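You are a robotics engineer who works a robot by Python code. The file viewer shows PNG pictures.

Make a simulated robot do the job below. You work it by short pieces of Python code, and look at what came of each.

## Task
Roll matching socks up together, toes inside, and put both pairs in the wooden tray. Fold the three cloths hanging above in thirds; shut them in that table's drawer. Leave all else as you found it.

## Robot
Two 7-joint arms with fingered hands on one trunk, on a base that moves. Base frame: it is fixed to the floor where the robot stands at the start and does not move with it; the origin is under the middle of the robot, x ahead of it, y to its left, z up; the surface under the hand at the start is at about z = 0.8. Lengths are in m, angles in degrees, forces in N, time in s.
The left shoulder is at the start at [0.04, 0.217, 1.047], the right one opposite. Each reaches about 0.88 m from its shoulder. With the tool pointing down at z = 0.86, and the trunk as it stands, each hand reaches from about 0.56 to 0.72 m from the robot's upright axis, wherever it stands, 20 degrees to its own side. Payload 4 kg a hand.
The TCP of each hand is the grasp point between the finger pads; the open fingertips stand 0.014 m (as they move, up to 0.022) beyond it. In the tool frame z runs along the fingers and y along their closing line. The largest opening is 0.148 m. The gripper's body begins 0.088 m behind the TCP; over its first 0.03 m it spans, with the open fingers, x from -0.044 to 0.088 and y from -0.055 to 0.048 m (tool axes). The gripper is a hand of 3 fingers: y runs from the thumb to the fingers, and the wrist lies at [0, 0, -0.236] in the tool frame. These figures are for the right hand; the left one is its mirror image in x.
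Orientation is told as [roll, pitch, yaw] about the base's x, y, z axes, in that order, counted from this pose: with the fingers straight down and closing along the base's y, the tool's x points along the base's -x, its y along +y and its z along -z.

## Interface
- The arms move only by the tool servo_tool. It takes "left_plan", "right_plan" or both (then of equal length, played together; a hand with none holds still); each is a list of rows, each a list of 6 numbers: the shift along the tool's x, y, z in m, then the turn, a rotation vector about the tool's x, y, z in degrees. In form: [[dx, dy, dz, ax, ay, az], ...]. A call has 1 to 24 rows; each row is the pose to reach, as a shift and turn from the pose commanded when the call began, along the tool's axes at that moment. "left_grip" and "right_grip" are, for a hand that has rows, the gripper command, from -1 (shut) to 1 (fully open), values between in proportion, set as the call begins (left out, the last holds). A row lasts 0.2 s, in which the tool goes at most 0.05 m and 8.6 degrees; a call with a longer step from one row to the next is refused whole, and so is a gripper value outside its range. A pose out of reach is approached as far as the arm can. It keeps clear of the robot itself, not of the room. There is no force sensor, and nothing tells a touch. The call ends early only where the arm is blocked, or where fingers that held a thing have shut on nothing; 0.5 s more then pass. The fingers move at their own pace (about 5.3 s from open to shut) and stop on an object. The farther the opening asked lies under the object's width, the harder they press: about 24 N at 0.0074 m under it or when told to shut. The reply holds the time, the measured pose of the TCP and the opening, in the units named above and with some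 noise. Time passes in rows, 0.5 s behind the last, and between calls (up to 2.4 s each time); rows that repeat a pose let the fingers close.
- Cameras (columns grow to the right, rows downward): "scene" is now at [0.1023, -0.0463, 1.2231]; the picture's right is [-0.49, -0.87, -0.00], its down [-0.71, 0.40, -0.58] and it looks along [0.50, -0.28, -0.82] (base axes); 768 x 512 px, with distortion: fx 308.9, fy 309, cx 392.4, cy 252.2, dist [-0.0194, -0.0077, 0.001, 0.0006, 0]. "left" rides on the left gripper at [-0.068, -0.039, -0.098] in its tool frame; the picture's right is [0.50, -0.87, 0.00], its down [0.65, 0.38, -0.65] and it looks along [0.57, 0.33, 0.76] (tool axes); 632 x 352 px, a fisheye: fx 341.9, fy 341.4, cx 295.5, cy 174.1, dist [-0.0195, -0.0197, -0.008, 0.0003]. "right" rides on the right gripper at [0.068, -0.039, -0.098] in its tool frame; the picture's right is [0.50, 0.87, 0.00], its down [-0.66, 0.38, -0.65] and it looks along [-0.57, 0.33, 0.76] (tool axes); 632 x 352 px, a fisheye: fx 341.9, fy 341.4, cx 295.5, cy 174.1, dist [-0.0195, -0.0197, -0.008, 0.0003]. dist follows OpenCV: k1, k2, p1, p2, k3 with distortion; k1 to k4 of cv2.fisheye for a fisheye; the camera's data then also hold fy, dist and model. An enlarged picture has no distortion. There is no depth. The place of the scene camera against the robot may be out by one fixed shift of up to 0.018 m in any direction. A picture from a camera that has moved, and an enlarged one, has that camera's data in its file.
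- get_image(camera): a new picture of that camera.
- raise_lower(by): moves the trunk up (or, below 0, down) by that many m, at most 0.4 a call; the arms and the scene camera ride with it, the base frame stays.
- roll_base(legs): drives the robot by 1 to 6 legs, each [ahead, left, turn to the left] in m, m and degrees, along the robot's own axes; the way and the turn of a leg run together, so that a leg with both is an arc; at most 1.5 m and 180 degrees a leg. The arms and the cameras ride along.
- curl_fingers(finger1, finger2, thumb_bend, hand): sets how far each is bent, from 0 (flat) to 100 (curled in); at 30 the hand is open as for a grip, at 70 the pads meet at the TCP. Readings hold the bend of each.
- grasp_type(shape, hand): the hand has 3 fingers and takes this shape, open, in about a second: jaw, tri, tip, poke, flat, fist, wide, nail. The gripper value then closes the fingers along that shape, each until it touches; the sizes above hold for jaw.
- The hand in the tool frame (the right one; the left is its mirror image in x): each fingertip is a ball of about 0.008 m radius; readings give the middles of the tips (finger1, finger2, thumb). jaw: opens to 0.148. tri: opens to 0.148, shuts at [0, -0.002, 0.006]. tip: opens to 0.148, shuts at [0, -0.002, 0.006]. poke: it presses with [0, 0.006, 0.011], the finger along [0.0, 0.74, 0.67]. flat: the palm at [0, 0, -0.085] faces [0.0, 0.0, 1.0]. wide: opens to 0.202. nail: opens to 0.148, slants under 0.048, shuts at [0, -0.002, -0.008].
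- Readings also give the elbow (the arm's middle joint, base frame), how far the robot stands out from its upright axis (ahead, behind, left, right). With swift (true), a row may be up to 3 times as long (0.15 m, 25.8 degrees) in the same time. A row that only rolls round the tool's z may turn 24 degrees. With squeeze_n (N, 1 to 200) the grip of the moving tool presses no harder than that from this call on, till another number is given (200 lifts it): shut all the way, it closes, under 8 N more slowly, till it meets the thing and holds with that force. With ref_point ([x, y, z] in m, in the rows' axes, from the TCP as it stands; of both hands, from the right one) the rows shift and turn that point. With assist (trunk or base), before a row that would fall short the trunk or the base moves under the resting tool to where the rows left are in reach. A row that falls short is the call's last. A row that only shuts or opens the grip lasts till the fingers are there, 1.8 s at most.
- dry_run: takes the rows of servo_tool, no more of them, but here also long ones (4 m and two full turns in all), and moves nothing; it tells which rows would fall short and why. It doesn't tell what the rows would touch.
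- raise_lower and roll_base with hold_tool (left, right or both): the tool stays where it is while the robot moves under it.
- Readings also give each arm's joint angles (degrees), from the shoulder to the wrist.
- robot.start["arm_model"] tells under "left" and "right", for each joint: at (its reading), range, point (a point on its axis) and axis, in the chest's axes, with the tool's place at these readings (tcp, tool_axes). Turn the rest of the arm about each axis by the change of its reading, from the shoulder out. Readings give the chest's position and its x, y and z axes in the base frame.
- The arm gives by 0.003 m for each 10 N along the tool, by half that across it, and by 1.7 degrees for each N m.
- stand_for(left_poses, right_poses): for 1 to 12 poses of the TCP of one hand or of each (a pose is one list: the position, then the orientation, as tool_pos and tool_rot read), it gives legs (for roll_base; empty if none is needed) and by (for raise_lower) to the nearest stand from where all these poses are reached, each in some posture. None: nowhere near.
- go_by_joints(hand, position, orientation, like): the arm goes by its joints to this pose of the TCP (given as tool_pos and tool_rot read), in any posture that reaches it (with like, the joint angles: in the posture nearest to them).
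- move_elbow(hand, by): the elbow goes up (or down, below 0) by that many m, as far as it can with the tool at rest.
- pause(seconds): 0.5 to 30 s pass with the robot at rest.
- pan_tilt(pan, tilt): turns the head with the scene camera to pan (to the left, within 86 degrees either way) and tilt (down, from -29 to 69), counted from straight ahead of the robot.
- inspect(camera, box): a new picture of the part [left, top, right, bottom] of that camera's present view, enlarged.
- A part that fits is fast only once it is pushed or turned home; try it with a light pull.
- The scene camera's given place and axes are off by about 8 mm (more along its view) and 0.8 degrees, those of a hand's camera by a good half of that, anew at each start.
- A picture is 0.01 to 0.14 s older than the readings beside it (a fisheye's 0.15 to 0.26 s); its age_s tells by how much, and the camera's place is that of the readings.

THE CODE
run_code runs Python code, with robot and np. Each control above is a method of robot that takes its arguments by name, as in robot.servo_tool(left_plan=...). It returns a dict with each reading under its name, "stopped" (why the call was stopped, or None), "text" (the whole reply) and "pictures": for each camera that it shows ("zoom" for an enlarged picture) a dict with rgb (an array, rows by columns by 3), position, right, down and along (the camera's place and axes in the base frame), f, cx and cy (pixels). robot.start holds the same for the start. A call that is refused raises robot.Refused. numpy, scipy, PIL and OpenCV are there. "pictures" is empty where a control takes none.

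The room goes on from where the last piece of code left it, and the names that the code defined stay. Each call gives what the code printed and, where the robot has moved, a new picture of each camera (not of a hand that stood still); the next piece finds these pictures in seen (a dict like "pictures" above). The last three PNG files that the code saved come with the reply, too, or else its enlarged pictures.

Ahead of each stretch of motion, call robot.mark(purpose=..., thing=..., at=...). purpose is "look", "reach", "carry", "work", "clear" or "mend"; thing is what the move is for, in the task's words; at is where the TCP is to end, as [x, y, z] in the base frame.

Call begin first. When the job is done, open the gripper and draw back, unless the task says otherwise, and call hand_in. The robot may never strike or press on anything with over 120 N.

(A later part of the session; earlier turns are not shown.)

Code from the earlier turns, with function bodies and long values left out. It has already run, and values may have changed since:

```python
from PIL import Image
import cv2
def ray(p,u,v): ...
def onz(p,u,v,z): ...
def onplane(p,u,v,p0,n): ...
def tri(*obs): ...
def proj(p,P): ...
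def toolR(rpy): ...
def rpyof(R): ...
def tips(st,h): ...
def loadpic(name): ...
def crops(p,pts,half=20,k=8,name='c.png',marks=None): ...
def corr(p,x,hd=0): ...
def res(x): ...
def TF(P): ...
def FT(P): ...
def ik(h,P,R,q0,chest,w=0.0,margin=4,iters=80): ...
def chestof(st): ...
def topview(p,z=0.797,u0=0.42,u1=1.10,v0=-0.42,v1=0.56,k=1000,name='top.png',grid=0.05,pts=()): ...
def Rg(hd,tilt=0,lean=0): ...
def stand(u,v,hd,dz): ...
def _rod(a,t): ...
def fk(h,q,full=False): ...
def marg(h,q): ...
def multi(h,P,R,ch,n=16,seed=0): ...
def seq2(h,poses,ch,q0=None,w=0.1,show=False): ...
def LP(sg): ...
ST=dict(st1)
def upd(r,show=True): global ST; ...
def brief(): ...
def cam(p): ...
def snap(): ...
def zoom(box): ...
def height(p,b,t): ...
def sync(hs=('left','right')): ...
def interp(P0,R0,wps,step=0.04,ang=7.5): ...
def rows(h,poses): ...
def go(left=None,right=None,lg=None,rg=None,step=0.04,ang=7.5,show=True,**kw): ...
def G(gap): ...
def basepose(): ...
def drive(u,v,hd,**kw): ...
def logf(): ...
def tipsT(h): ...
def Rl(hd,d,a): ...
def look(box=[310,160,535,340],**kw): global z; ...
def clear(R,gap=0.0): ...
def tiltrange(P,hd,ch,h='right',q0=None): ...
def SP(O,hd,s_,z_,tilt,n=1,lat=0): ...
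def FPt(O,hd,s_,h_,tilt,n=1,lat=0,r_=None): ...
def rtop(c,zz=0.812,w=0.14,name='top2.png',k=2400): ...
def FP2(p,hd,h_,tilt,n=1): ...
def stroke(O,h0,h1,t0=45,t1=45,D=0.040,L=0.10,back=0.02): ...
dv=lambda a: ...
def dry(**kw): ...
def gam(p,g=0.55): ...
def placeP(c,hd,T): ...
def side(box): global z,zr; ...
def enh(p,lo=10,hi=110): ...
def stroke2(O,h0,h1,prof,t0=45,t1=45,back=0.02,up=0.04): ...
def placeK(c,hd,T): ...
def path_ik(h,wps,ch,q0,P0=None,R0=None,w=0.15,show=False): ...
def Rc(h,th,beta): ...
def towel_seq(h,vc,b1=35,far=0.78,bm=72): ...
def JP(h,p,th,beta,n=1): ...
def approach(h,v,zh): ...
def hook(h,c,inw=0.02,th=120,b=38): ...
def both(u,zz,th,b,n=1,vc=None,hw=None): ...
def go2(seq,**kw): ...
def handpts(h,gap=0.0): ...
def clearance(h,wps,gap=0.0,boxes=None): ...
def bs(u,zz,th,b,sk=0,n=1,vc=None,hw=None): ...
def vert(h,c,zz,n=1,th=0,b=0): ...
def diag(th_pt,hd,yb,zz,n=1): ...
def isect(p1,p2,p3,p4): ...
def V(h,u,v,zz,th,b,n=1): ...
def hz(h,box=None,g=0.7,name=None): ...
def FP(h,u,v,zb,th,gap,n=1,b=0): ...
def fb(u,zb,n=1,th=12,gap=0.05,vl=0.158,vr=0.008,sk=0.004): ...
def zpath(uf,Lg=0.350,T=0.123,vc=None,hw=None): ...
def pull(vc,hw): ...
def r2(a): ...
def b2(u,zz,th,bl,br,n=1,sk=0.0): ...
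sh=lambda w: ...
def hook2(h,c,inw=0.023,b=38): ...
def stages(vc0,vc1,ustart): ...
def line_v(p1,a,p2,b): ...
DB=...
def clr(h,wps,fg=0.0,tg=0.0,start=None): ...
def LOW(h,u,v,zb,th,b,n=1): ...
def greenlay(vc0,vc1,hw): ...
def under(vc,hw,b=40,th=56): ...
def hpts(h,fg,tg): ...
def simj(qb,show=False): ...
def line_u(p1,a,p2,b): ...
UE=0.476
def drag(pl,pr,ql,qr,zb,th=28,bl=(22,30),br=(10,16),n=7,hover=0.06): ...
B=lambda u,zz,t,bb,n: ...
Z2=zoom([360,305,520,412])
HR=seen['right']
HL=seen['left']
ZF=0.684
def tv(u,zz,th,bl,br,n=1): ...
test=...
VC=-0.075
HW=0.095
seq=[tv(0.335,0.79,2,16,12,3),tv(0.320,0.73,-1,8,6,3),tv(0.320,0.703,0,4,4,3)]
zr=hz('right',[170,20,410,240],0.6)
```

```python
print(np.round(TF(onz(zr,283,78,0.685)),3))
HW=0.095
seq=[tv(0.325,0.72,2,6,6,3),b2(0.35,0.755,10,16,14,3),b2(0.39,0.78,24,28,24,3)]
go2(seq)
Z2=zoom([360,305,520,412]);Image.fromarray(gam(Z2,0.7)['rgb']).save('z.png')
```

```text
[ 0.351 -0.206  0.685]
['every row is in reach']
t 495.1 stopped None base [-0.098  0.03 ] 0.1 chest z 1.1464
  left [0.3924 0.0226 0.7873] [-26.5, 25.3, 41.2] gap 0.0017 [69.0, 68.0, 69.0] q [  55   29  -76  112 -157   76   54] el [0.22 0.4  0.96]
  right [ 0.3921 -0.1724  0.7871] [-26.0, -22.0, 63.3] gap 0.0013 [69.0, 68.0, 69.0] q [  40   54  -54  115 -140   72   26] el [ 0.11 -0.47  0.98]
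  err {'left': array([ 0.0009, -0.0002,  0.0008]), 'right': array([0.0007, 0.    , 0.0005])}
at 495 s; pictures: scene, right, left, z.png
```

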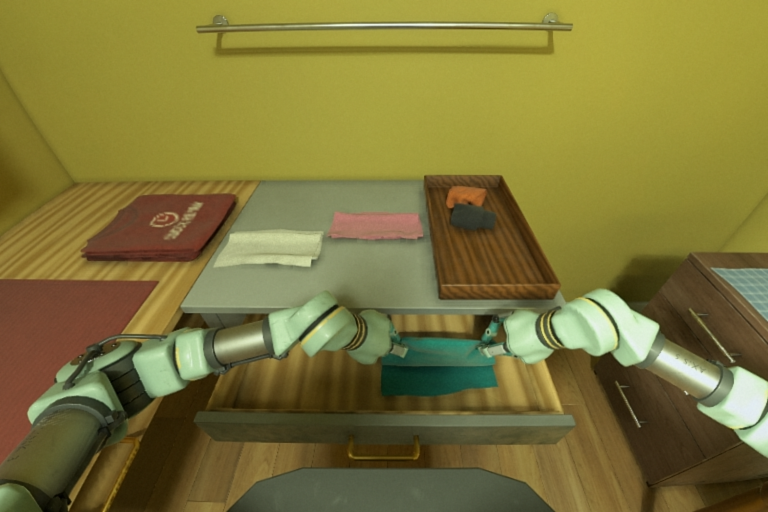

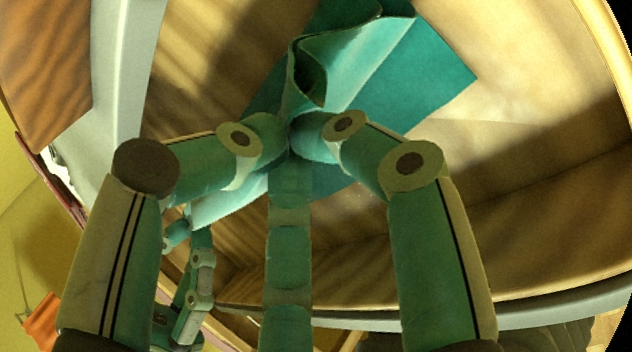

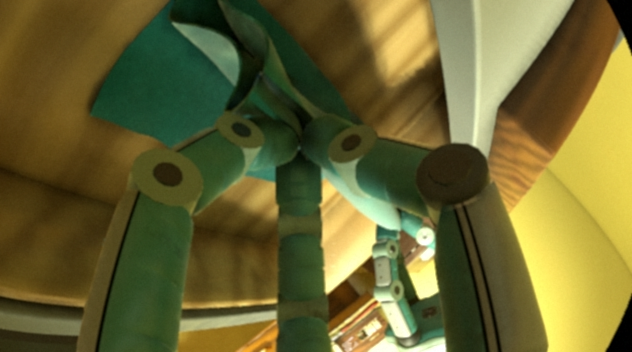

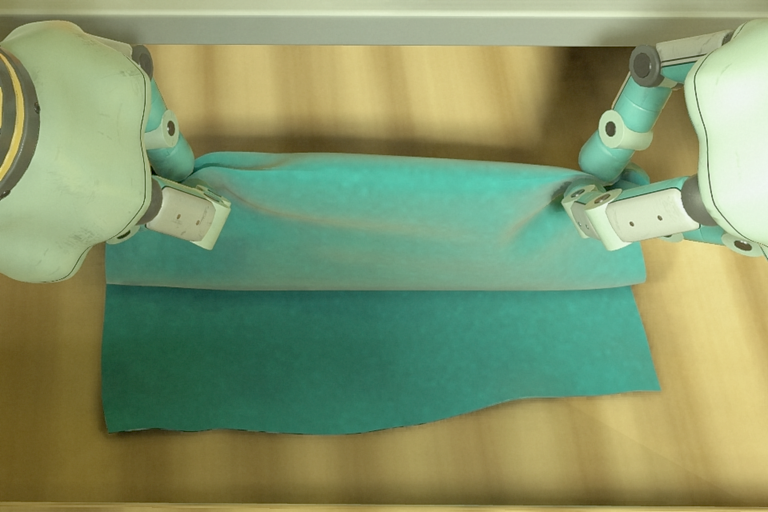

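```python
print([np.round(TF(onz(Z2,a,b,0.685)),3) for a,b in[(107,432),(330,434),(520,397),(660,391)]])
seq=[b2(0.425,0.797,35,34,30,3,0.002),b2(0.451,0.788,46,39,35,3,0.003),b2(0.449,0.768,45,39,34,3,0.003)]
for i,h in enumerate(('left','right')): print(clr(h,[x[i] for x in seq]))
go2(seq)
HR=robot.get_image(camera='right')['pictures']['right'];HL=robot.get_image(camera='left')['pictures']['left']
Z2=zoom([360,305,520,412]);Image.fromarray(gam(Z2,0.7)['rgb']).save('z.png')
print(np.round(proj(HR,FT([[0.35,-0.206,0.686],[0.45,-0.205,0.686],[0.47,-0.205,0.686],[0.49,-0.205,0.686]]))),np.round(proj(HL,FT([[0.33,0.05,0.686],[0.43,0.05,0.686],[0.45,0.05,0.686],[0.47,0.05,0.686]]))))
```

```text
[array([0.328, 0.046, 0.685]), array([ 0.327, -0.054,  0.685]), array([ 0.344, -0.142,  0.685]), array([ 0.346, -0.206,  0.685])]
{'top': 0.007}
{'wallR': 0.024, 'top': 0.002, 'tray': 0.019}
['every row is in reach']
t 497.4 stopped None base [-0.098  0.03 ] 0.1 chest z 1.1464
  left [0.4461 0.0235 0.7746] [-52.3, 26.5, 23.3] gap 0.0013 [69.0, 68.0, 69.0] q [  43   32  -70  104 -163   44   47] el [0.17 0.41 0.92]
  right [ 0.4522 -0.1731  0.7747] [-50.5, -23.6, 78.6] gap 0.0011 [68.0, 68.0, 69.0] q [  29   51  -47  103 -127   40   10] el [ 0.08 -0.46  0.94]
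  err {'left': array([ 0.0006, -0.0003,  0.0005]), 'right': array([0.0009, 0.0003, 0.0004])}
[[541. 270.]
 [482.  86.]
 [463.  48.]
 [443.  11.]] [[ 60. 293.]
 [101. 117.]
 [116.  77.]
 [134.  37.]]
at 497 s; pictures: scene, right, left, z.png
```

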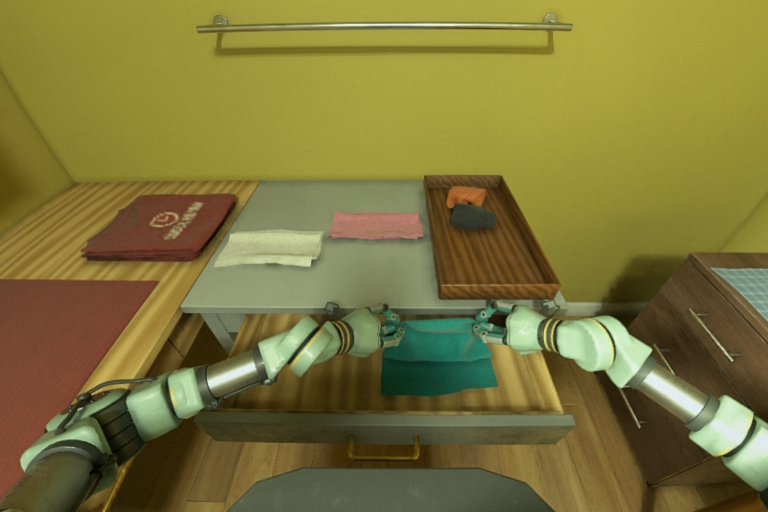

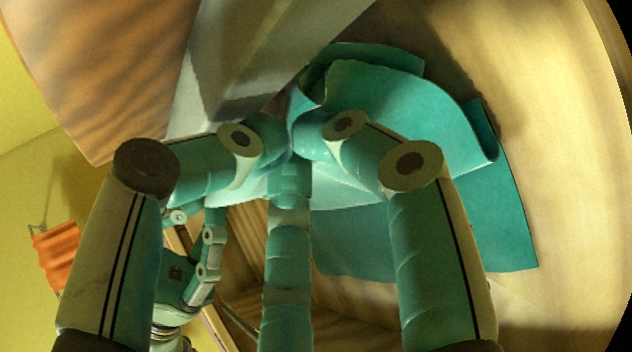

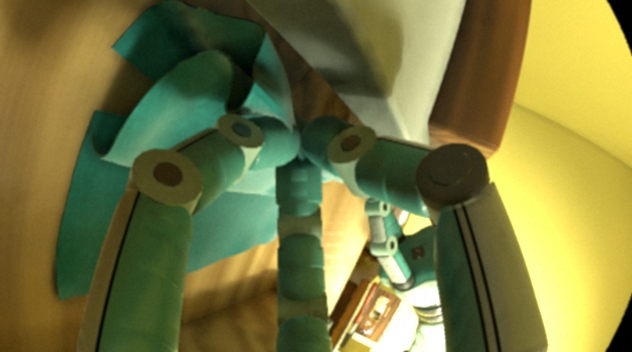

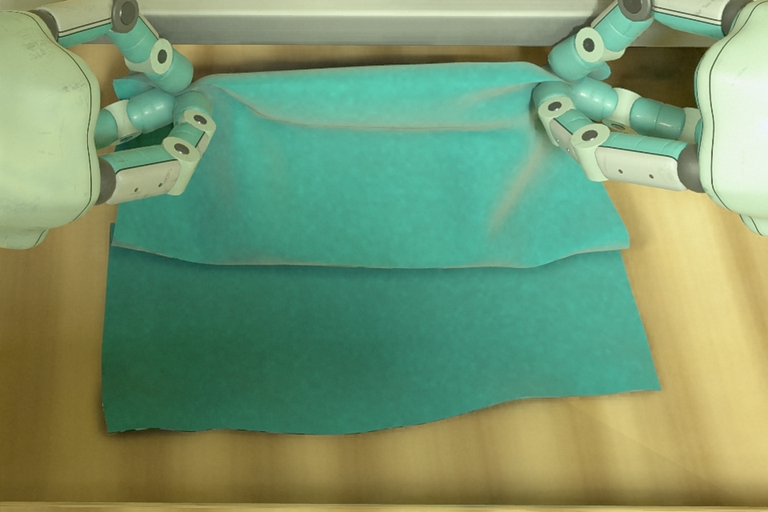

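```python
seq=[b2(0.450,0.80,44,38,33,2,0.003),b2(0.453,0.832,42,37,30,3,0.003),b2(0.453,0.832,42,37,30,1,0.003)]
for i,h in enumerate(('left','right')): print(clr(h,[x[i] for x in seq]))
go2(seq)
Z2=zoom([360,285,520,412]);Image.fromarray(gam(Z2,0.7)['rgb']).save('z.png')
```

```text
{'top': 0.008}
{'top': 0.003, 'tray': 0.017}
['every row is in reach']
t 499.0 stopped None base [-0.098  0.03 ] 0.1 chest z 1.1459
  left [0.4505 0.0237 0.839 ] [-48.4, 26.6, 26.3] gap 0.0013 [69.0, 68.0, 69.0] q [  52   33  -71  111 -159   57   48] el [0.2  0.42 0.96]
  right [ 0.4561 -0.1733  0.8385] [-46.2, -21.7, 74.0] gap 0.0011 [68.0, 68.0, 69.0] q [  37   53  -46  112 -137   56   20] el [ 0.1  -0.47  0.97]
  err {'left': array([0.0007, 0.0001, 0.0008]), 'right': array([ 0.0006, -0.0003, -0.    ])}
at 499 s; pictures: scene, right, left, z.png
```

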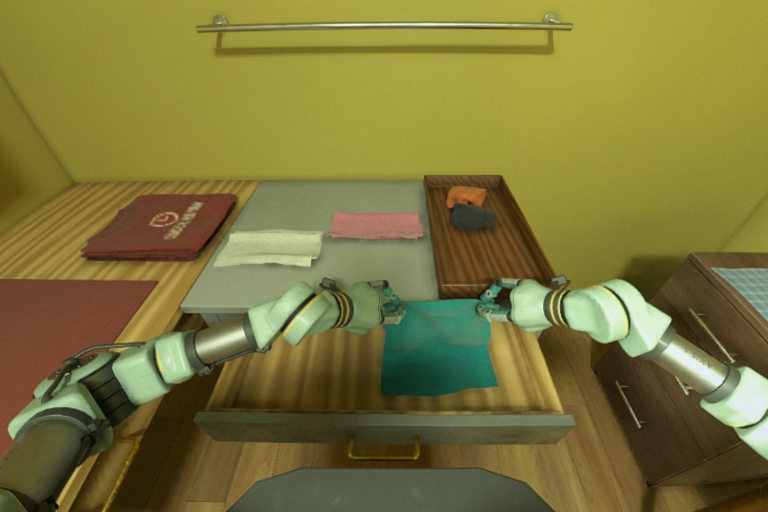

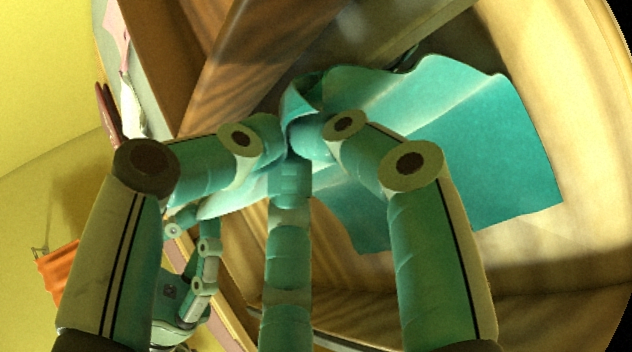

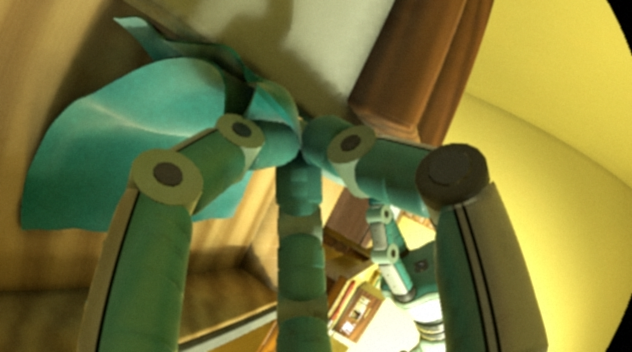

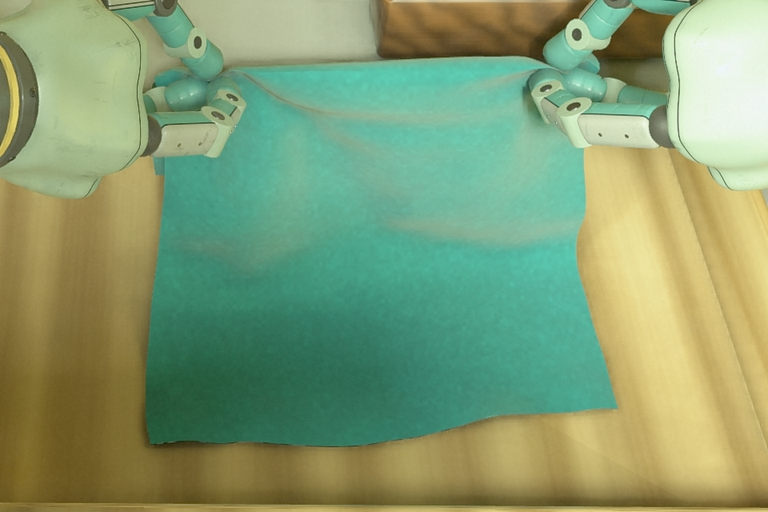

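```python
seq=[b2(0.455,0.80,47,39,35,3,0.002),b2(0.452,0.772,47,40,35,3,0.002)]
for i,h in enumerate(('left','right')): print(clr(h,[x[i] for x in seq]))
go2(seq)
HR=robot.get_image(camera='right')['pictures']['right'];HL=robot.get_image(camera='left')['pictures']['left']
Z2=zoom([360,305,520,412]);Image.fromarray(gam(Z2,0.7)['rgb']).save('z.png')
print(np.round(proj(HR,FT([[0.35,-0.206,0.686],[0.45,-0.205,0.686],[0.47,-0.205,0.686],[0.49,-0.205,0.686]]))),np.round(proj(HL,FT([[0.33,0.05,0.686],[0.43,0.05,0.686],[0.45,0.05,0.686],[0.47,0.05,0.686]]))))
```

```text
{'top': 0.004}
{'wallR': 0.025, 'top': 0.001, 'tray': 0.016}
['every row is in reach']
t 501.1 stopped None base [-0.098  0.03 ] 0.1 chest z 1.146
  left [0.4505 0.0238 0.7786] [-54.3, 25.9, 21.8] gap 0.0013 [69.0, 68.0, 69.0] q [  44   32  -70  104 -163   41   48] el [0.17 0.42 0.92]
  right [ 0.4532 -0.1732  0.7778] [-52.7, -22.9, 80.1] gap 0.0011 [68.0, 68.0, 69.0] q [  28   51  -46  103 -126   38    8] el [ 0.07 -0.46  0.94]
  err {'left': array([ 0.0011, -0.0001,  0.0005]), 'right': array([ 0.0001,  0.0002, -0.0005])}
[[540. 278.]
 [488.  94.]
 [471.  55.]
 [453.  18.]] [[ 61. 304.]
 [ 93. 131.]
 [107.  91.]
 [122.  51.]]
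at 501 s; pictures: scene, right, left, z.png
```

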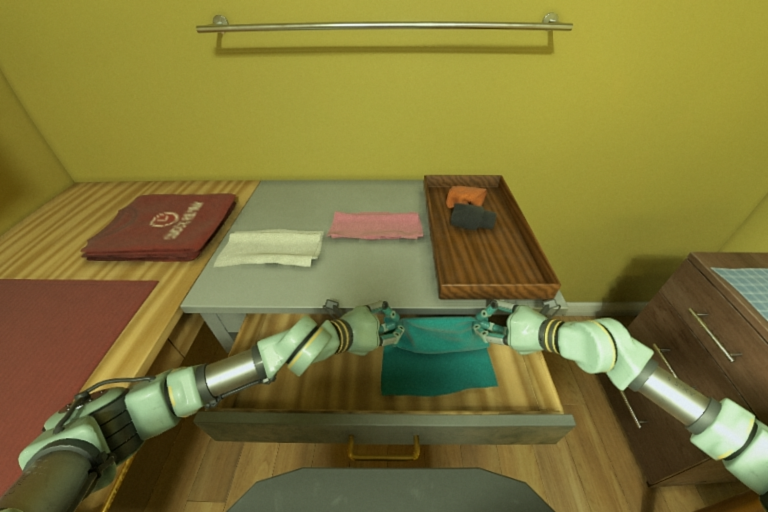

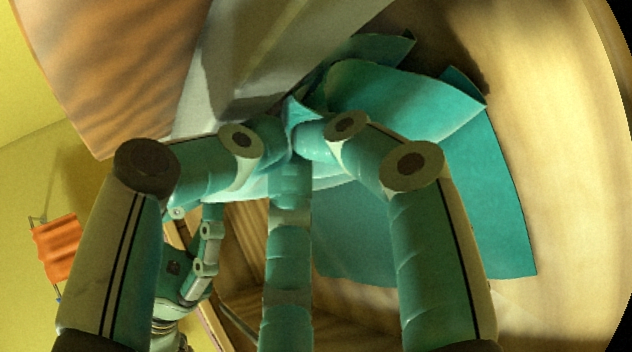

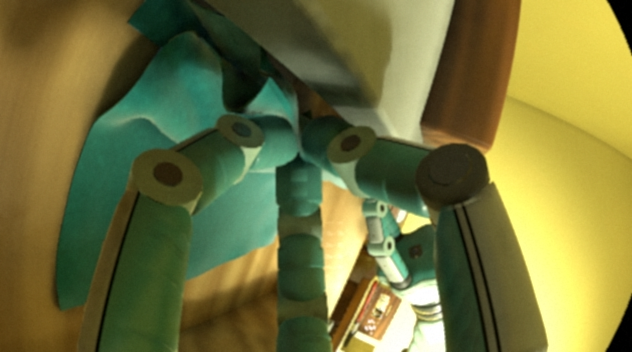

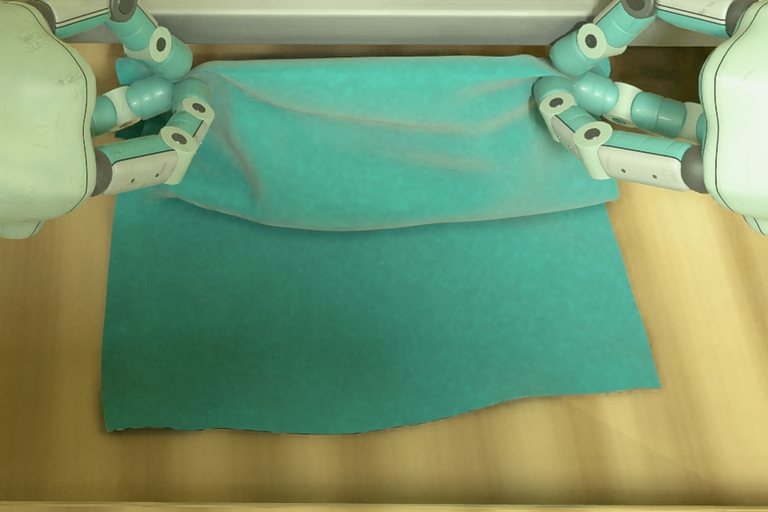

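```python
print(np.round(TF(onz(HR,447,66,0.686)),3))
seq=[b2(0.42,0.772,33,32,27,3,0.004),b2(0.378,0.748,22,26,18,3,0.006),b2(0.353,0.72,14,22,10,3,0.008),b2(0.350,0.707,12,22,8,3,0.008)]
for i,h in enumerate(('left','right')): print(clr(h,[x[i] for x in seq]),clr(h,[x[i] for x in seq[2:]],0.022,0.022,(FT(seq[2][i][0]),seq[2][i][1])))
robot.mark(purpose='work',thing='green cloth',at=list(FT([0.358,VC-HW,0.707])))
go2(seq)
Z2=zoom([360,305,520,412]);Image.fromarray(gam(Z2,0.7)['rgb']).save('z.png')
```

```text
[ 0.471 -0.189  0.686]
{'front': 0.015, 'top': 0.009, 'floor': 0.012} {'front': 0.015, 'floor': 0.008}
{'wallR': 0.029, 'top': 0.005, 'tray': 0.024, 'floor': 0.014} {'floor': 0.012}
['every row is in reach']
t 504.2 stopped None base [-0.098  0.03 ] 0.1 chest z 1.1454
  left [0.3454 0.0221 0.714 ] [-12.9, 21.2, 48.4] gap 0.0009 [69.0, 68.0, 70.0] q [  51   26  -80  107 -155   81   53] el [0.21 0.38 0.94]
  right [ 0.361  -0.1706  0.7141] [-12.1, -7.8, 54.9] gap 0.0011 [68.0, 68.0, 70.0] q [  44   45  -65  111 -157   93   30] el [ 0.14 -0.43  0.96]
  err {'left': array([ 0.0007, -0.0001,  0.0007]), 'right': array([0.0004, 0.0003, 0.0005])}
at 504 s; pictures: scene, right, left, z.png
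```

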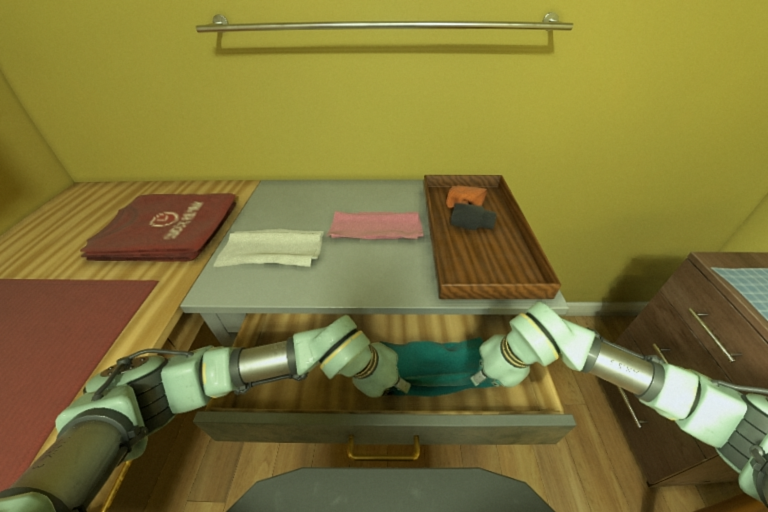

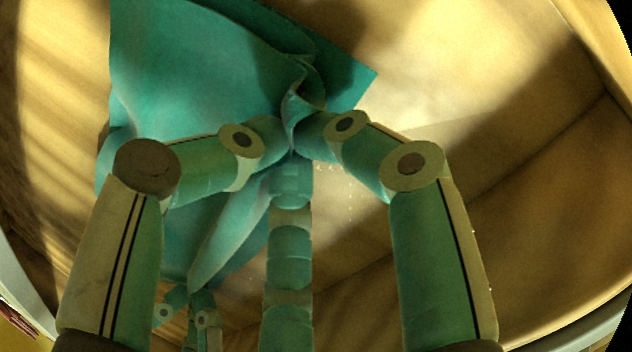

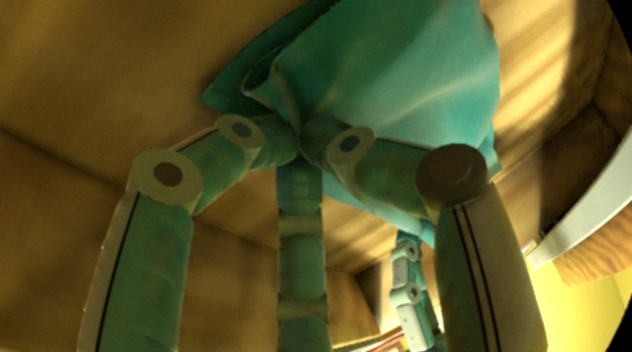

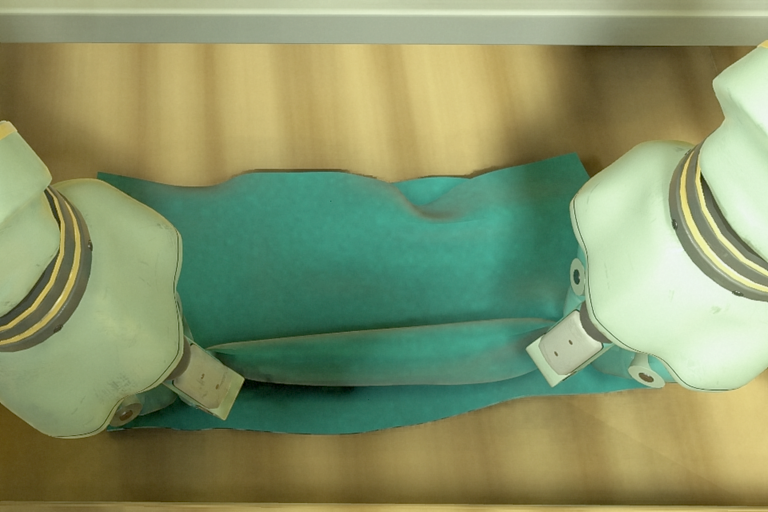

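```python
seq=[b2(0.345,0.708,12,22,8,5,0.008),b2(0.341,0.73,10,22,8,2,0.008),b2(0.35,0.78,10,24,12,2),(JP('left',[0.40,0.11,0.88],16,30,3),JP('right',[0.40,-0.10,0.89],16,24,3))]
for i,h in enumerate(('left','right')): print(clr(h,[x[i] for x in seq],0.026,0.026))
robot.mark(purpose='clear',thing='green cloth',at=list(FT([0.40,-0.10,0.89])))
go2(seq,lg=G(0.026),rg=G(0.026))
Z2=zoom([360,305,520,412]);Image.fromarray(gam(Z2,0.7)['rgb']).save('z.png')
p=snap();topview(gam(p,0.8),z=0.688,u0=0.26,u1=0.54,v0=-0.30,v1=0.14,k=1800,name='top.png')
```

```text
{'front': 0.012, 'floor': 0.007}
{'front': 0.028, 'floor': 0.011}
['every row is in reach']
t 507.9 stopped None base [-0.098  0.03 ] 0.1 chest z 1.1454
  left [0.4031 0.1132 0.8867] [-18.2, 28.5, 44.1] gap 0.0262 [63.0, 63.0, 63.0] q [  64   42  -65  114 -131   83   38] el [0.21 0.47 1.03]
  right [ 0.4023 -0.1015  0.8966] [-17.5, -23.1, 60.0] gap 0.0268 [63.0, 63.0, 63.0] q [  58   42  -53  116 -139  100   28] el [ 0.19 -0.42  1.01]
  err {'left': array([0.0007, 0.0002, 0.0006]), 'right': array([-0.    ,  0.0009,  0.0002])}
at 508 s; pictures: scene, right, left, z.png, top.png
```

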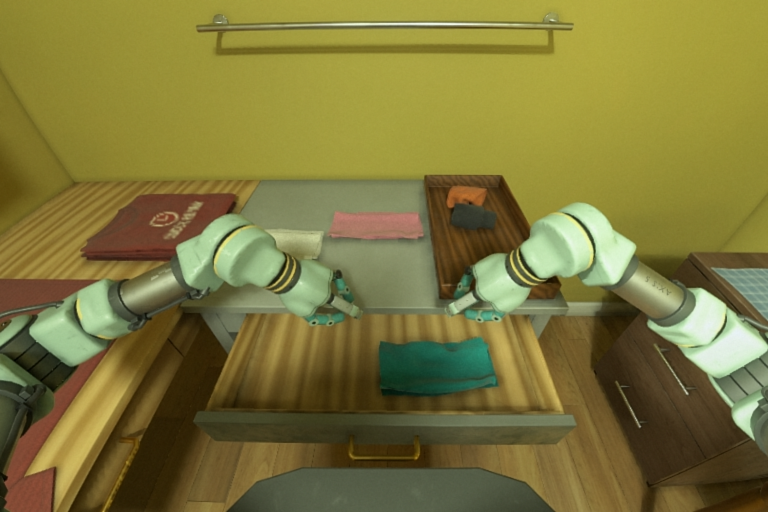

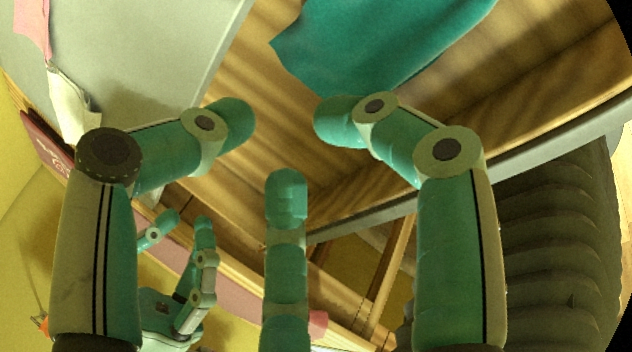

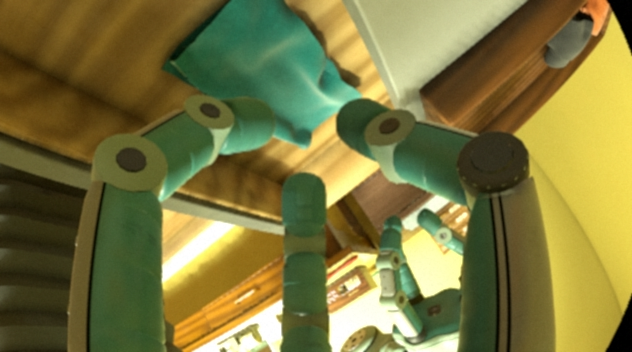

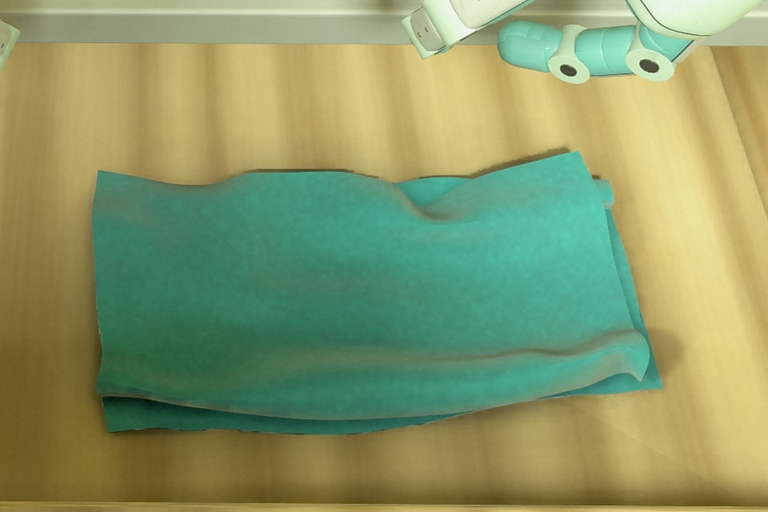

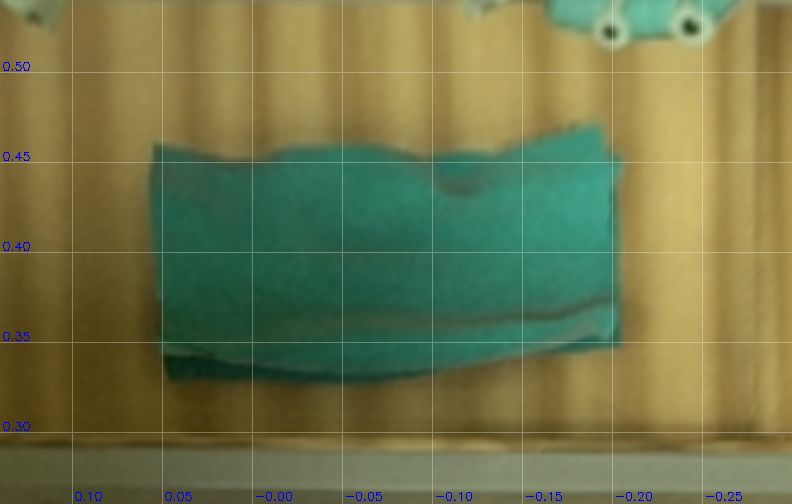

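```python
zl=hz('left',[150,0,370,160],0.6)
Z3=zoom([455,330,515,400]);Image.fromarray(gam(Z3,0.7)['rgb']).save('z.png')
```

```text
at 508 s; pictures: zl.png, z.png
```

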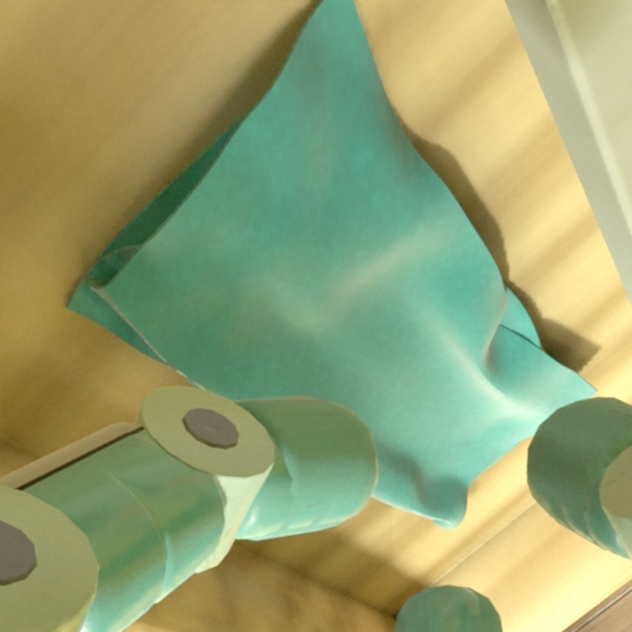

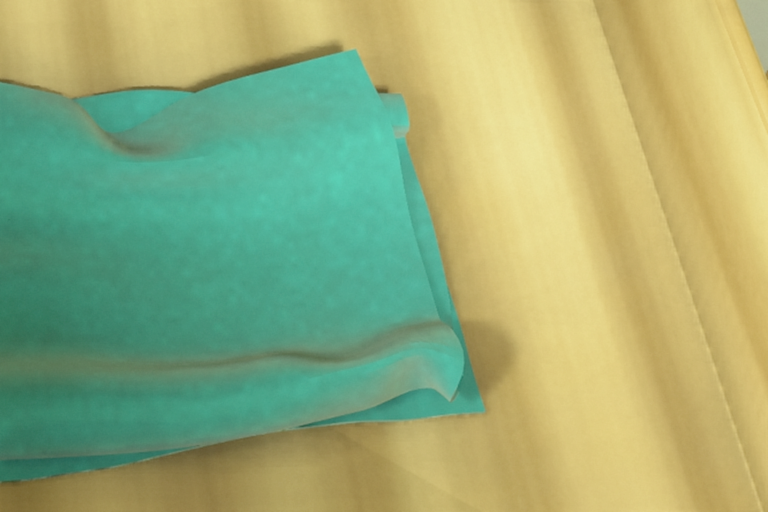

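```python
bp=basepose()
for h,pxs in(('right',[(497,185),(505,140)]),('left',[(215,300),(170,225),(130,205)])):
    for px in pxs:
        o,d=ray(seen[h],*px);o=TF(o);d=TF(d);t=((bp[:2]-o[:2])@d[:2])/(d[:2]@d[:2]);print(h,np.round(o+t*d,3),round(np.linalg.norm(o[:2]+t*d[:2]-bp[:2]),3))
p=snap();topview(gam(p,0.8),z=0.804,u0=0.44,u1=0.90,v0=-0.13,v1=0.53,k=1300,name='top.png')
def under(vc,hw,b=41):
    B=lambda u,zz,t,bb,n: both(u,zz,t,bb,n,vc=vc,hw=hw)
    return [B(0.43,0.84,38,b-2,3),B(0.405,0.80,48,b,2),B(0.415,0.758,54,b,3),B(UE-0.017,0.754,57,b,3),B(UE-0.016,0.76,58,b,2),B(UE-0.016,0.793,60,b,3)]
def drag2(pl,pr,ql,qr,zb,th=(45,30),bl=(22,30),br=(10,16),n=10):
    F=lambda p,q,zz,k,m:(LOW('left',p[0],p[1],zz,th[k],bl[k],m),LOW('right',q[0],q[1],zz,th[k],br[k],m))
    return [F(pl,pr,zb+0.05,0,3),F(pl,pr,zb+0.007,0,2),F(pl,pr,zb,0,3),F(ql,qr,zb,1,n),F(ql,qr,zb,1,2),F(np.array(ql)-[0.002,0],np.array(qr)-[0.002,0],zb+0.04,1,2)]
def laypath(vc0,vc1,hw,zf=0.684):
    B=lambda u,zz,th,bb,n,vc: both(u,zz,th,bb,n,vc=vc,hw=hw)
    return [B(0.462,0.85,50,40,3,vc0),B(0.462,0.91,34,38,3,vc0),B(0.435,0.90,22,34,3,(vc0+vc1)/2),B(0.425,0.83,16,24,3,vc1),B(0.425,zf+0.098,16,18,3,vc1),B(0.385,zf+0.07,16,14,3,vc1),B(0.345,zf+0.032,14,10,3,vc1)]
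for bu,bv in((-0.045,0.09),(-0.06,0.09),(-0.06,0.12),(-0.075,0.10)):
  for th0 in(45,55):
    segs=[drag2((0.76,0.165),(0.76,-0.015),(0.485,0.25),(0.485,0.07),0.803,th=(th0,30),bl=(20,28),br=(10,28)),under(0.16,0.09),laypath(0.16,0.19,0.09)]
    ch=stand(bu,bv,0,0.10);o=[]
    for i,h in enumerate(('left','right')):
        q=ST[h+'_joint angles'];r_=[]
        for s in segs: m,q,el=path_ik(h,[x[i] for x in s],ch,q,w=0.2);r_.append(m)
        o.append(r_)
    print(bu,bv,th0,o)
```

```text
right [-0.031  0.124  0.471] 0.115
right [-0.041  0.114  0.325] 0.102
left [ 0.144 -0.153  0.827] 0.303
left [ 0.122 -0.15   0.686] 0.284
left [ 0.062 -0.134  0.608] 0.23
-0.045 0.09 45 [[28, 16, 7], [14, -29, -4]]
-0.045 0.09 55 [[22, 16, 7], [10, -29, -4]]
-0.06 0.09 45 [[-881, -763, -578], [17, -20, 3]]
-0.06 0.09 55 [[27, 19, 10], [14, -20, 3]]
-0.06 0.12 45 [[-11, 11, 8], [19, -5, 8]]
-0.06 0.12 55 [[23, 12, 8], [16, -5, 8]]
-0.075 0.1 45 [[-794, -716, -582], [-828, -752, -586]]
-0.075 0.1 55 [[-4, 20, 12], [19, -8, 7]]
at 508 s; pictures: top.png
```

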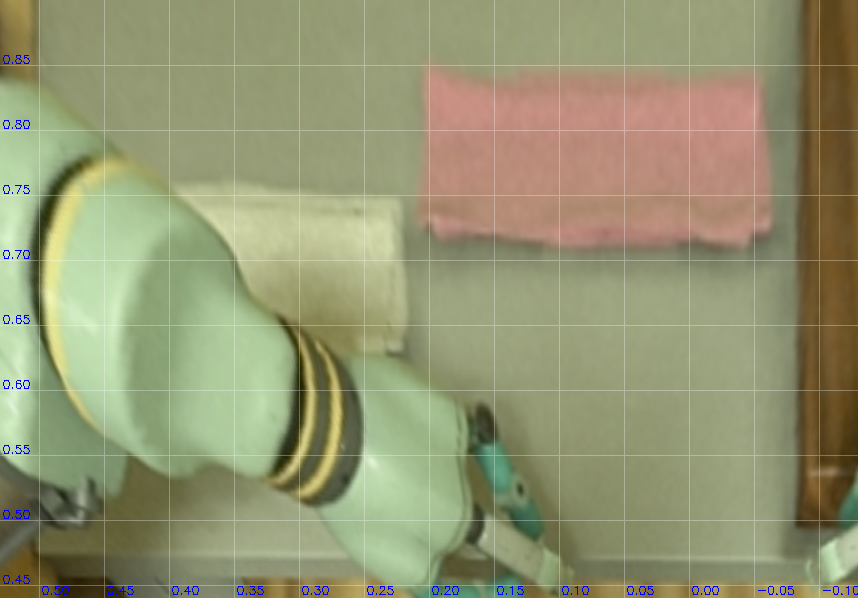

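```python
ims=[]
for h in('left','right'):
    q=robot.get_image(camera=h)['pictures'][h];im=gam(q,0.55)['rgb'].copy()
    for r_,col in((0.18,(0,0,255)),(0.22,(0,255,0)),(0.26,(255,0,0))):
        for zz in(0.62,0.72,0.82):
            a=np.radians(np.arange(-90,91,4));P_=np.c_[bp[0]+r_*np.cos(a),bp[1]+r_*np.sin(a),np.full(len(a),zz)]
            for x,y in proj(q,FT(P_)): cv2.circle(im,(int(x),int(y)),2 if zz==0.72 else 1,col,-1)
    ims.append(im)
Image.fromarray(cv2.resize(np.vstack(ims),None,fx=1.4,fy=1.4)).save('h.png')
```

```text
at 508 s; pictures: h.png
```

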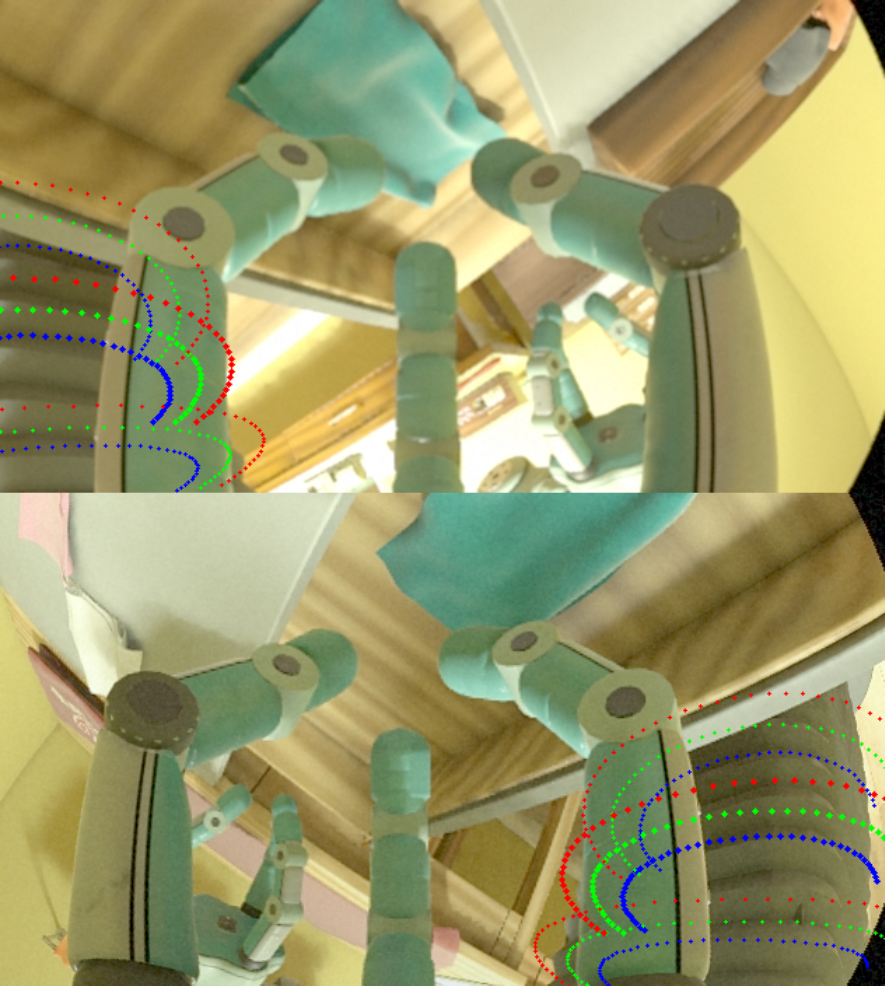

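```python
def laypath(vc0,vc1,hw,zf=0.684,th=12,bl=(30,20,8,4),br=(34,28,24,22)):
    B=lambda u,zz,t,l,r,n,vc: (JP('left',[u,vc+hw,zz],t,l,n),JP('right',[u,vc-hw,zz],t,r,n))
    return [B(0.462,0.85,50,40,40,3,vc0),B(0.462,0.91,34,38,38,3,vc0),B(0.435,0.905,20,bl[0],br[0],3,(vc0+vc1)/2),B(0.425,0.83,th+2,bl[1],br[1],3,vc1),B(0.425,zf+0.098,th,bl[2]+6,br[2],3,vc1),B(0.385,zf+0.07,th,bl[2],br[2],3,vc1),B(0.35,zf+0.032,th,bl[3],br[3],3,vc1)]
for th0 in(48,55):
    segs=[drag2((0.76,0.162),(0.76,-0.016),(0.485,0.165),(0.485,-0.013),0.8045,th=(th0,30),bl=(18,28),br=(8,16)),under(0.075,0.09),laypath(0.075,0.195,0.09)]
    for i,h in enumerate(('left','right')):
        print(h,[clr(h,[x[i] for x in s],0,0.08 if k<2 else 0,(FT(s[0][i][0]),s[0][i][1])) for k,s in enumerate(segs)])
    for bu,bv in((-0.06,0.075),(-0.06,0.10),(-0.055,0.09)):
        ch=stand(bu,bv,0,0.10);o=[]
        for i,h in enumerate(('left','right')):
            q=ST[h+'_joint angles'];r_=[]
            for s in segs: m,q,el=path_ik(h,[x[i] for x in s],ch,q,w=0.2);r_.append(m)
            o.append(r_)
        print(bu,bv,th0,o)
```

```text
left [{'top': 0.003}, {'front': 0.027, 'top': 0.003}, {'wallL': 0.015, 'top': 0.015, 'floor': 0.024}]
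right [{'top': 0.005, 'tray': 0.01}, {'front': 0.027, 'top': 0.003, 'tray': 0.019}, {'front': 0.027, 'top': 0.015, 'floor': 0.021}]
-0.06 0.075 48 [[21, 4, 11], [13, 4, 13]]
-0.06 0.1 48 [[14, 2, 11], [14, 8, 13]]
-0.055 0.09 48 [[20, 2, 10], [13, 6, 12]]
left [{'top': 0.001}, {'front': 0.027, 'top': 0.003}, {'wallL': 0.015, 'top': 0.015, 'floor': 0.024}]
right [{'top': 0.003, 'tray': 0.007}, {'front': 0.027, 'top': 0.003, 'tray': 0.019}, {'front': 0.027, 'top': 0.015, 'floor': 0.021}]
-0.06 0.075 55 [[21, 4, 11], [11, 4, 13]]
-0.06 0.1 55 [[19, 2, 11], [11, 8, 13]]
-0.055 0.09 55 [[18, 2, 10], [10, 6, 12]]
at 508 s; pictures: none, as the robot has not moved
```

```python
robot.mark(purpose='reach',thing='pink cloth',at=list(FT([0.76,-0.016,0.82])))
drive(-0.06,0.085,0)
for h in('right','left'): upd(robot.curl_fingers(finger1=69,finger2=69,thumb_bend=30,hand=h),False)
def under(vc,hw,b=41):
    B=lambda u,zz,t,bb,n: both(u,zz,t,bb,n,vc=vc,hw=hw)
    return [B(0.43,0.845,36,b,3),B(0.405,0.80,46,b+5,2),B(0.415,0.758,54,b+3,3),B(UE-0.017,0.754,57,b,3),B(UE-0.016,0.76,58,b,2),B(UE-0.016,0.793,60,b,3)]
pre=(V('left',0.58,0.165,0.90,34,24,3),V('right',0.58,-0.02,0.905,34,14,3))
gd=drag2((0.761,0.162),(0.759,-0.016),(0.485,0.165),(0.485,-0.013),0.8045,th=(48,30),bl=(18,30),br=(8,18),n=12)
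ud=under(0.075,0.09)
for i,h in enumerate(('left','right')): print(clr(h,[x[i] for x in [pre]+gd+ud],0,0.08))
t=dry(left=[x[0] for x in [pre]+gd+ud],right=[x[1] for x in [pre]+gd+ud])
if 'every row' in t:
    go2([pre]+gd[:3])
    Z1=zoom([310,190,490,310]);Image.fromarray(Z1['rgb']).save('z.png')
```

```text
t 509.9 stopped None base [-0.062  0.088] 0.0 chest z 1.1454
  left [0.4415 0.1654 0.8864] [-18.2, 28.8, 44.0] gap 0.0262 [63.0, 63.0, 63.0] q [  63   42  -65  114 -131   83   38] el [0.25 0.52 1.03]
  right [ 0.4406 -0.0488  0.8966] [-17.5, -23.1, 59.8] gap 0.0268 [63.0, 63.0, 63.0] q [  58   42  -53  116 -139  100   28] el [ 0.23 -0.36  1.01]
{'front': 0.025, 'top': 0.003}
{'front': 0.025, 'top': 0.003, 'tray': 0.009}
['every row is in reach']
['every row is in reach']
t 517.8 stopped None base [-0.062  0.088] 0.0 chest z 1.1456
  left [0.7616 0.1564 0.8211] [-49.3, 12.2, 39.5] gap 0.0768 [69.0, 69.0, 31.0] q [  68    5  -61   30 -130   38    1] el [0.33 0.31 1.02]
  right [ 0.7575 -0.0101  0.821 ] [-48.3, -5.4, 59.0] gap 0.0768 [69.0, 69.0, 30.0] q [  70    7  -73   38 -148   44   26] el [ 0.32 -0.15  1.03]
  err {'left': array([ 0.0033,  0.0002, -0.0006]), 'right': array([ 0.0004, -0.0012,  0.0001])}
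at 518 s; pictures: scene, right, left, z.png
```

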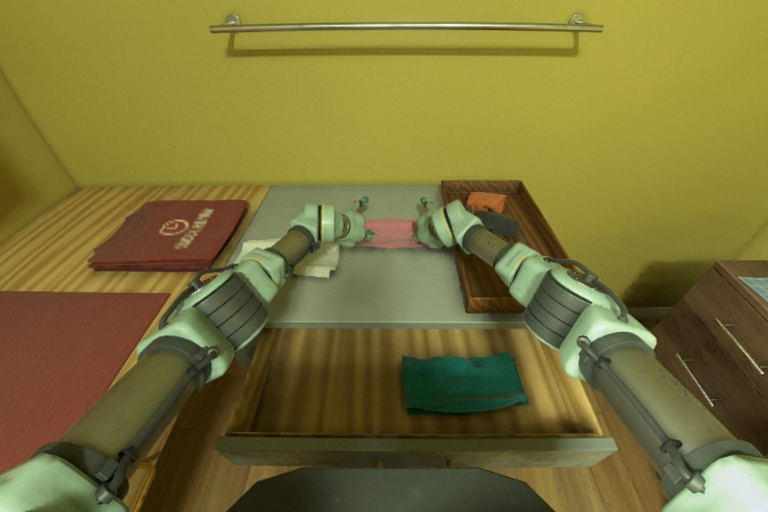

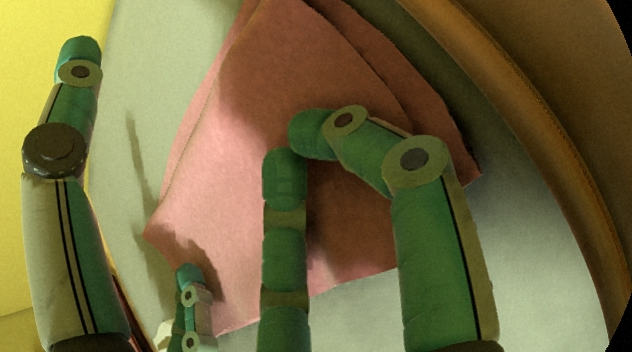

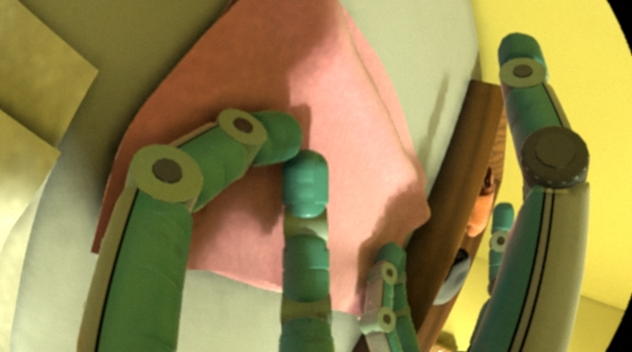

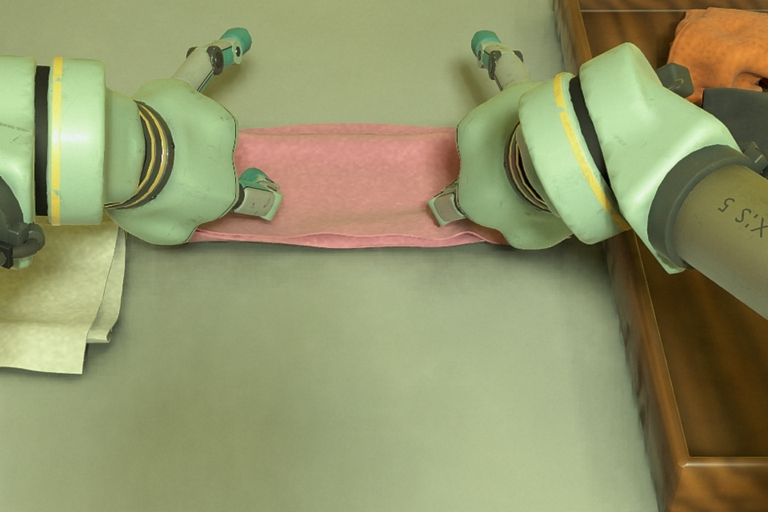

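```python
gd=drag2((0.761,0.162),(0.759,-0.016),(0.485,0.165),(0.485,-0.013),0.8022,th=(48,30),bl=(18,30),br=(8,18),n=12)
robot.mark(purpose='carry',thing='pink cloth',at=list(FT([0.485,-0.013,0.818])))
go2([(gd[2][0][:2]+(2,),gd[2][1][:2]+(2,))]+gd[3:5])
Z1=zoom([310,250,490,370]);Image.fromarray(Z1['rgb']).save('z.png')
```

```text
['every row is in reach']
t 522.0 stopped None base [-0.062  0.088] 0.0 chest z 1.1456
  left [0.4852 0.1614 0.8207] [-33.8, 25.8, 36.8] gap 0.0756 [70.0, 69.0, 31.0] q [  52   40  -65  110 -146   68   37] el [0.22 0.51 0.97]
  right [ 0.4852 -0.0079  0.8204] [-31.3, -15.6, 62.3] gap 0.0768 [69.0, 69.0, 30.0] q [  63   38  -78  112 -156   78   49] el [ 0.25 -0.34  1.01]
  err {'left': array([0.0004, 0.0003, 0.    ]), 'right': array([-0.0001, -0.0007,  0.0006])}
at 522 s; pictures: scene, right, left, z.png
```

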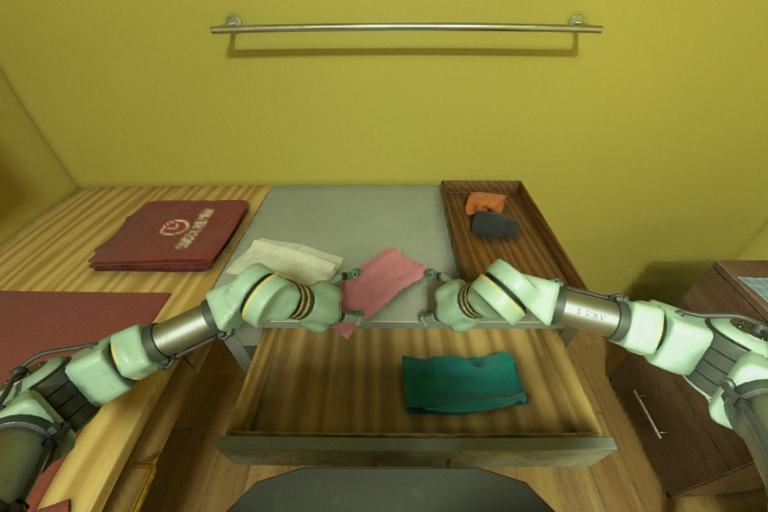

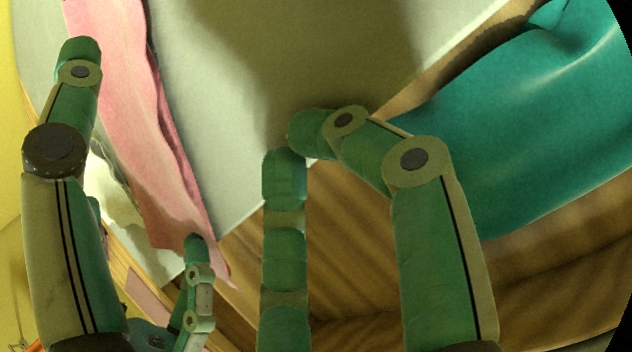

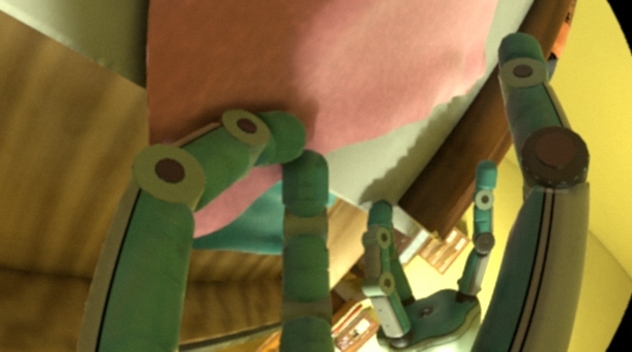

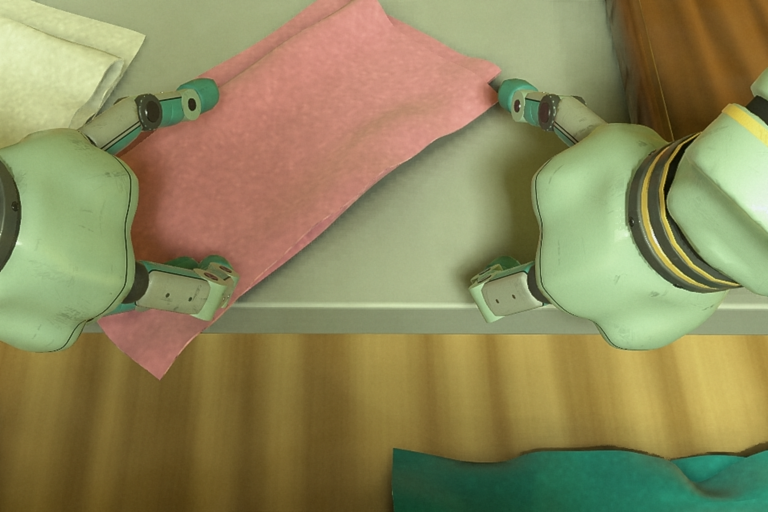

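```python
p=snap();topview(gam(p,0.8),z=0.805,u0=0.40,u1=0.86,v0=-0.13,v1=0.53,k=1300,name='top.png')
Z1=zoom([215,225,445,350]);Image.fromarray(Z1['rgb']).save('z.png')
zr=hz('right',[40,0,300,320],0.8)
```

```text
at 522 s; pictures: top.png, z.png, zr.png
```

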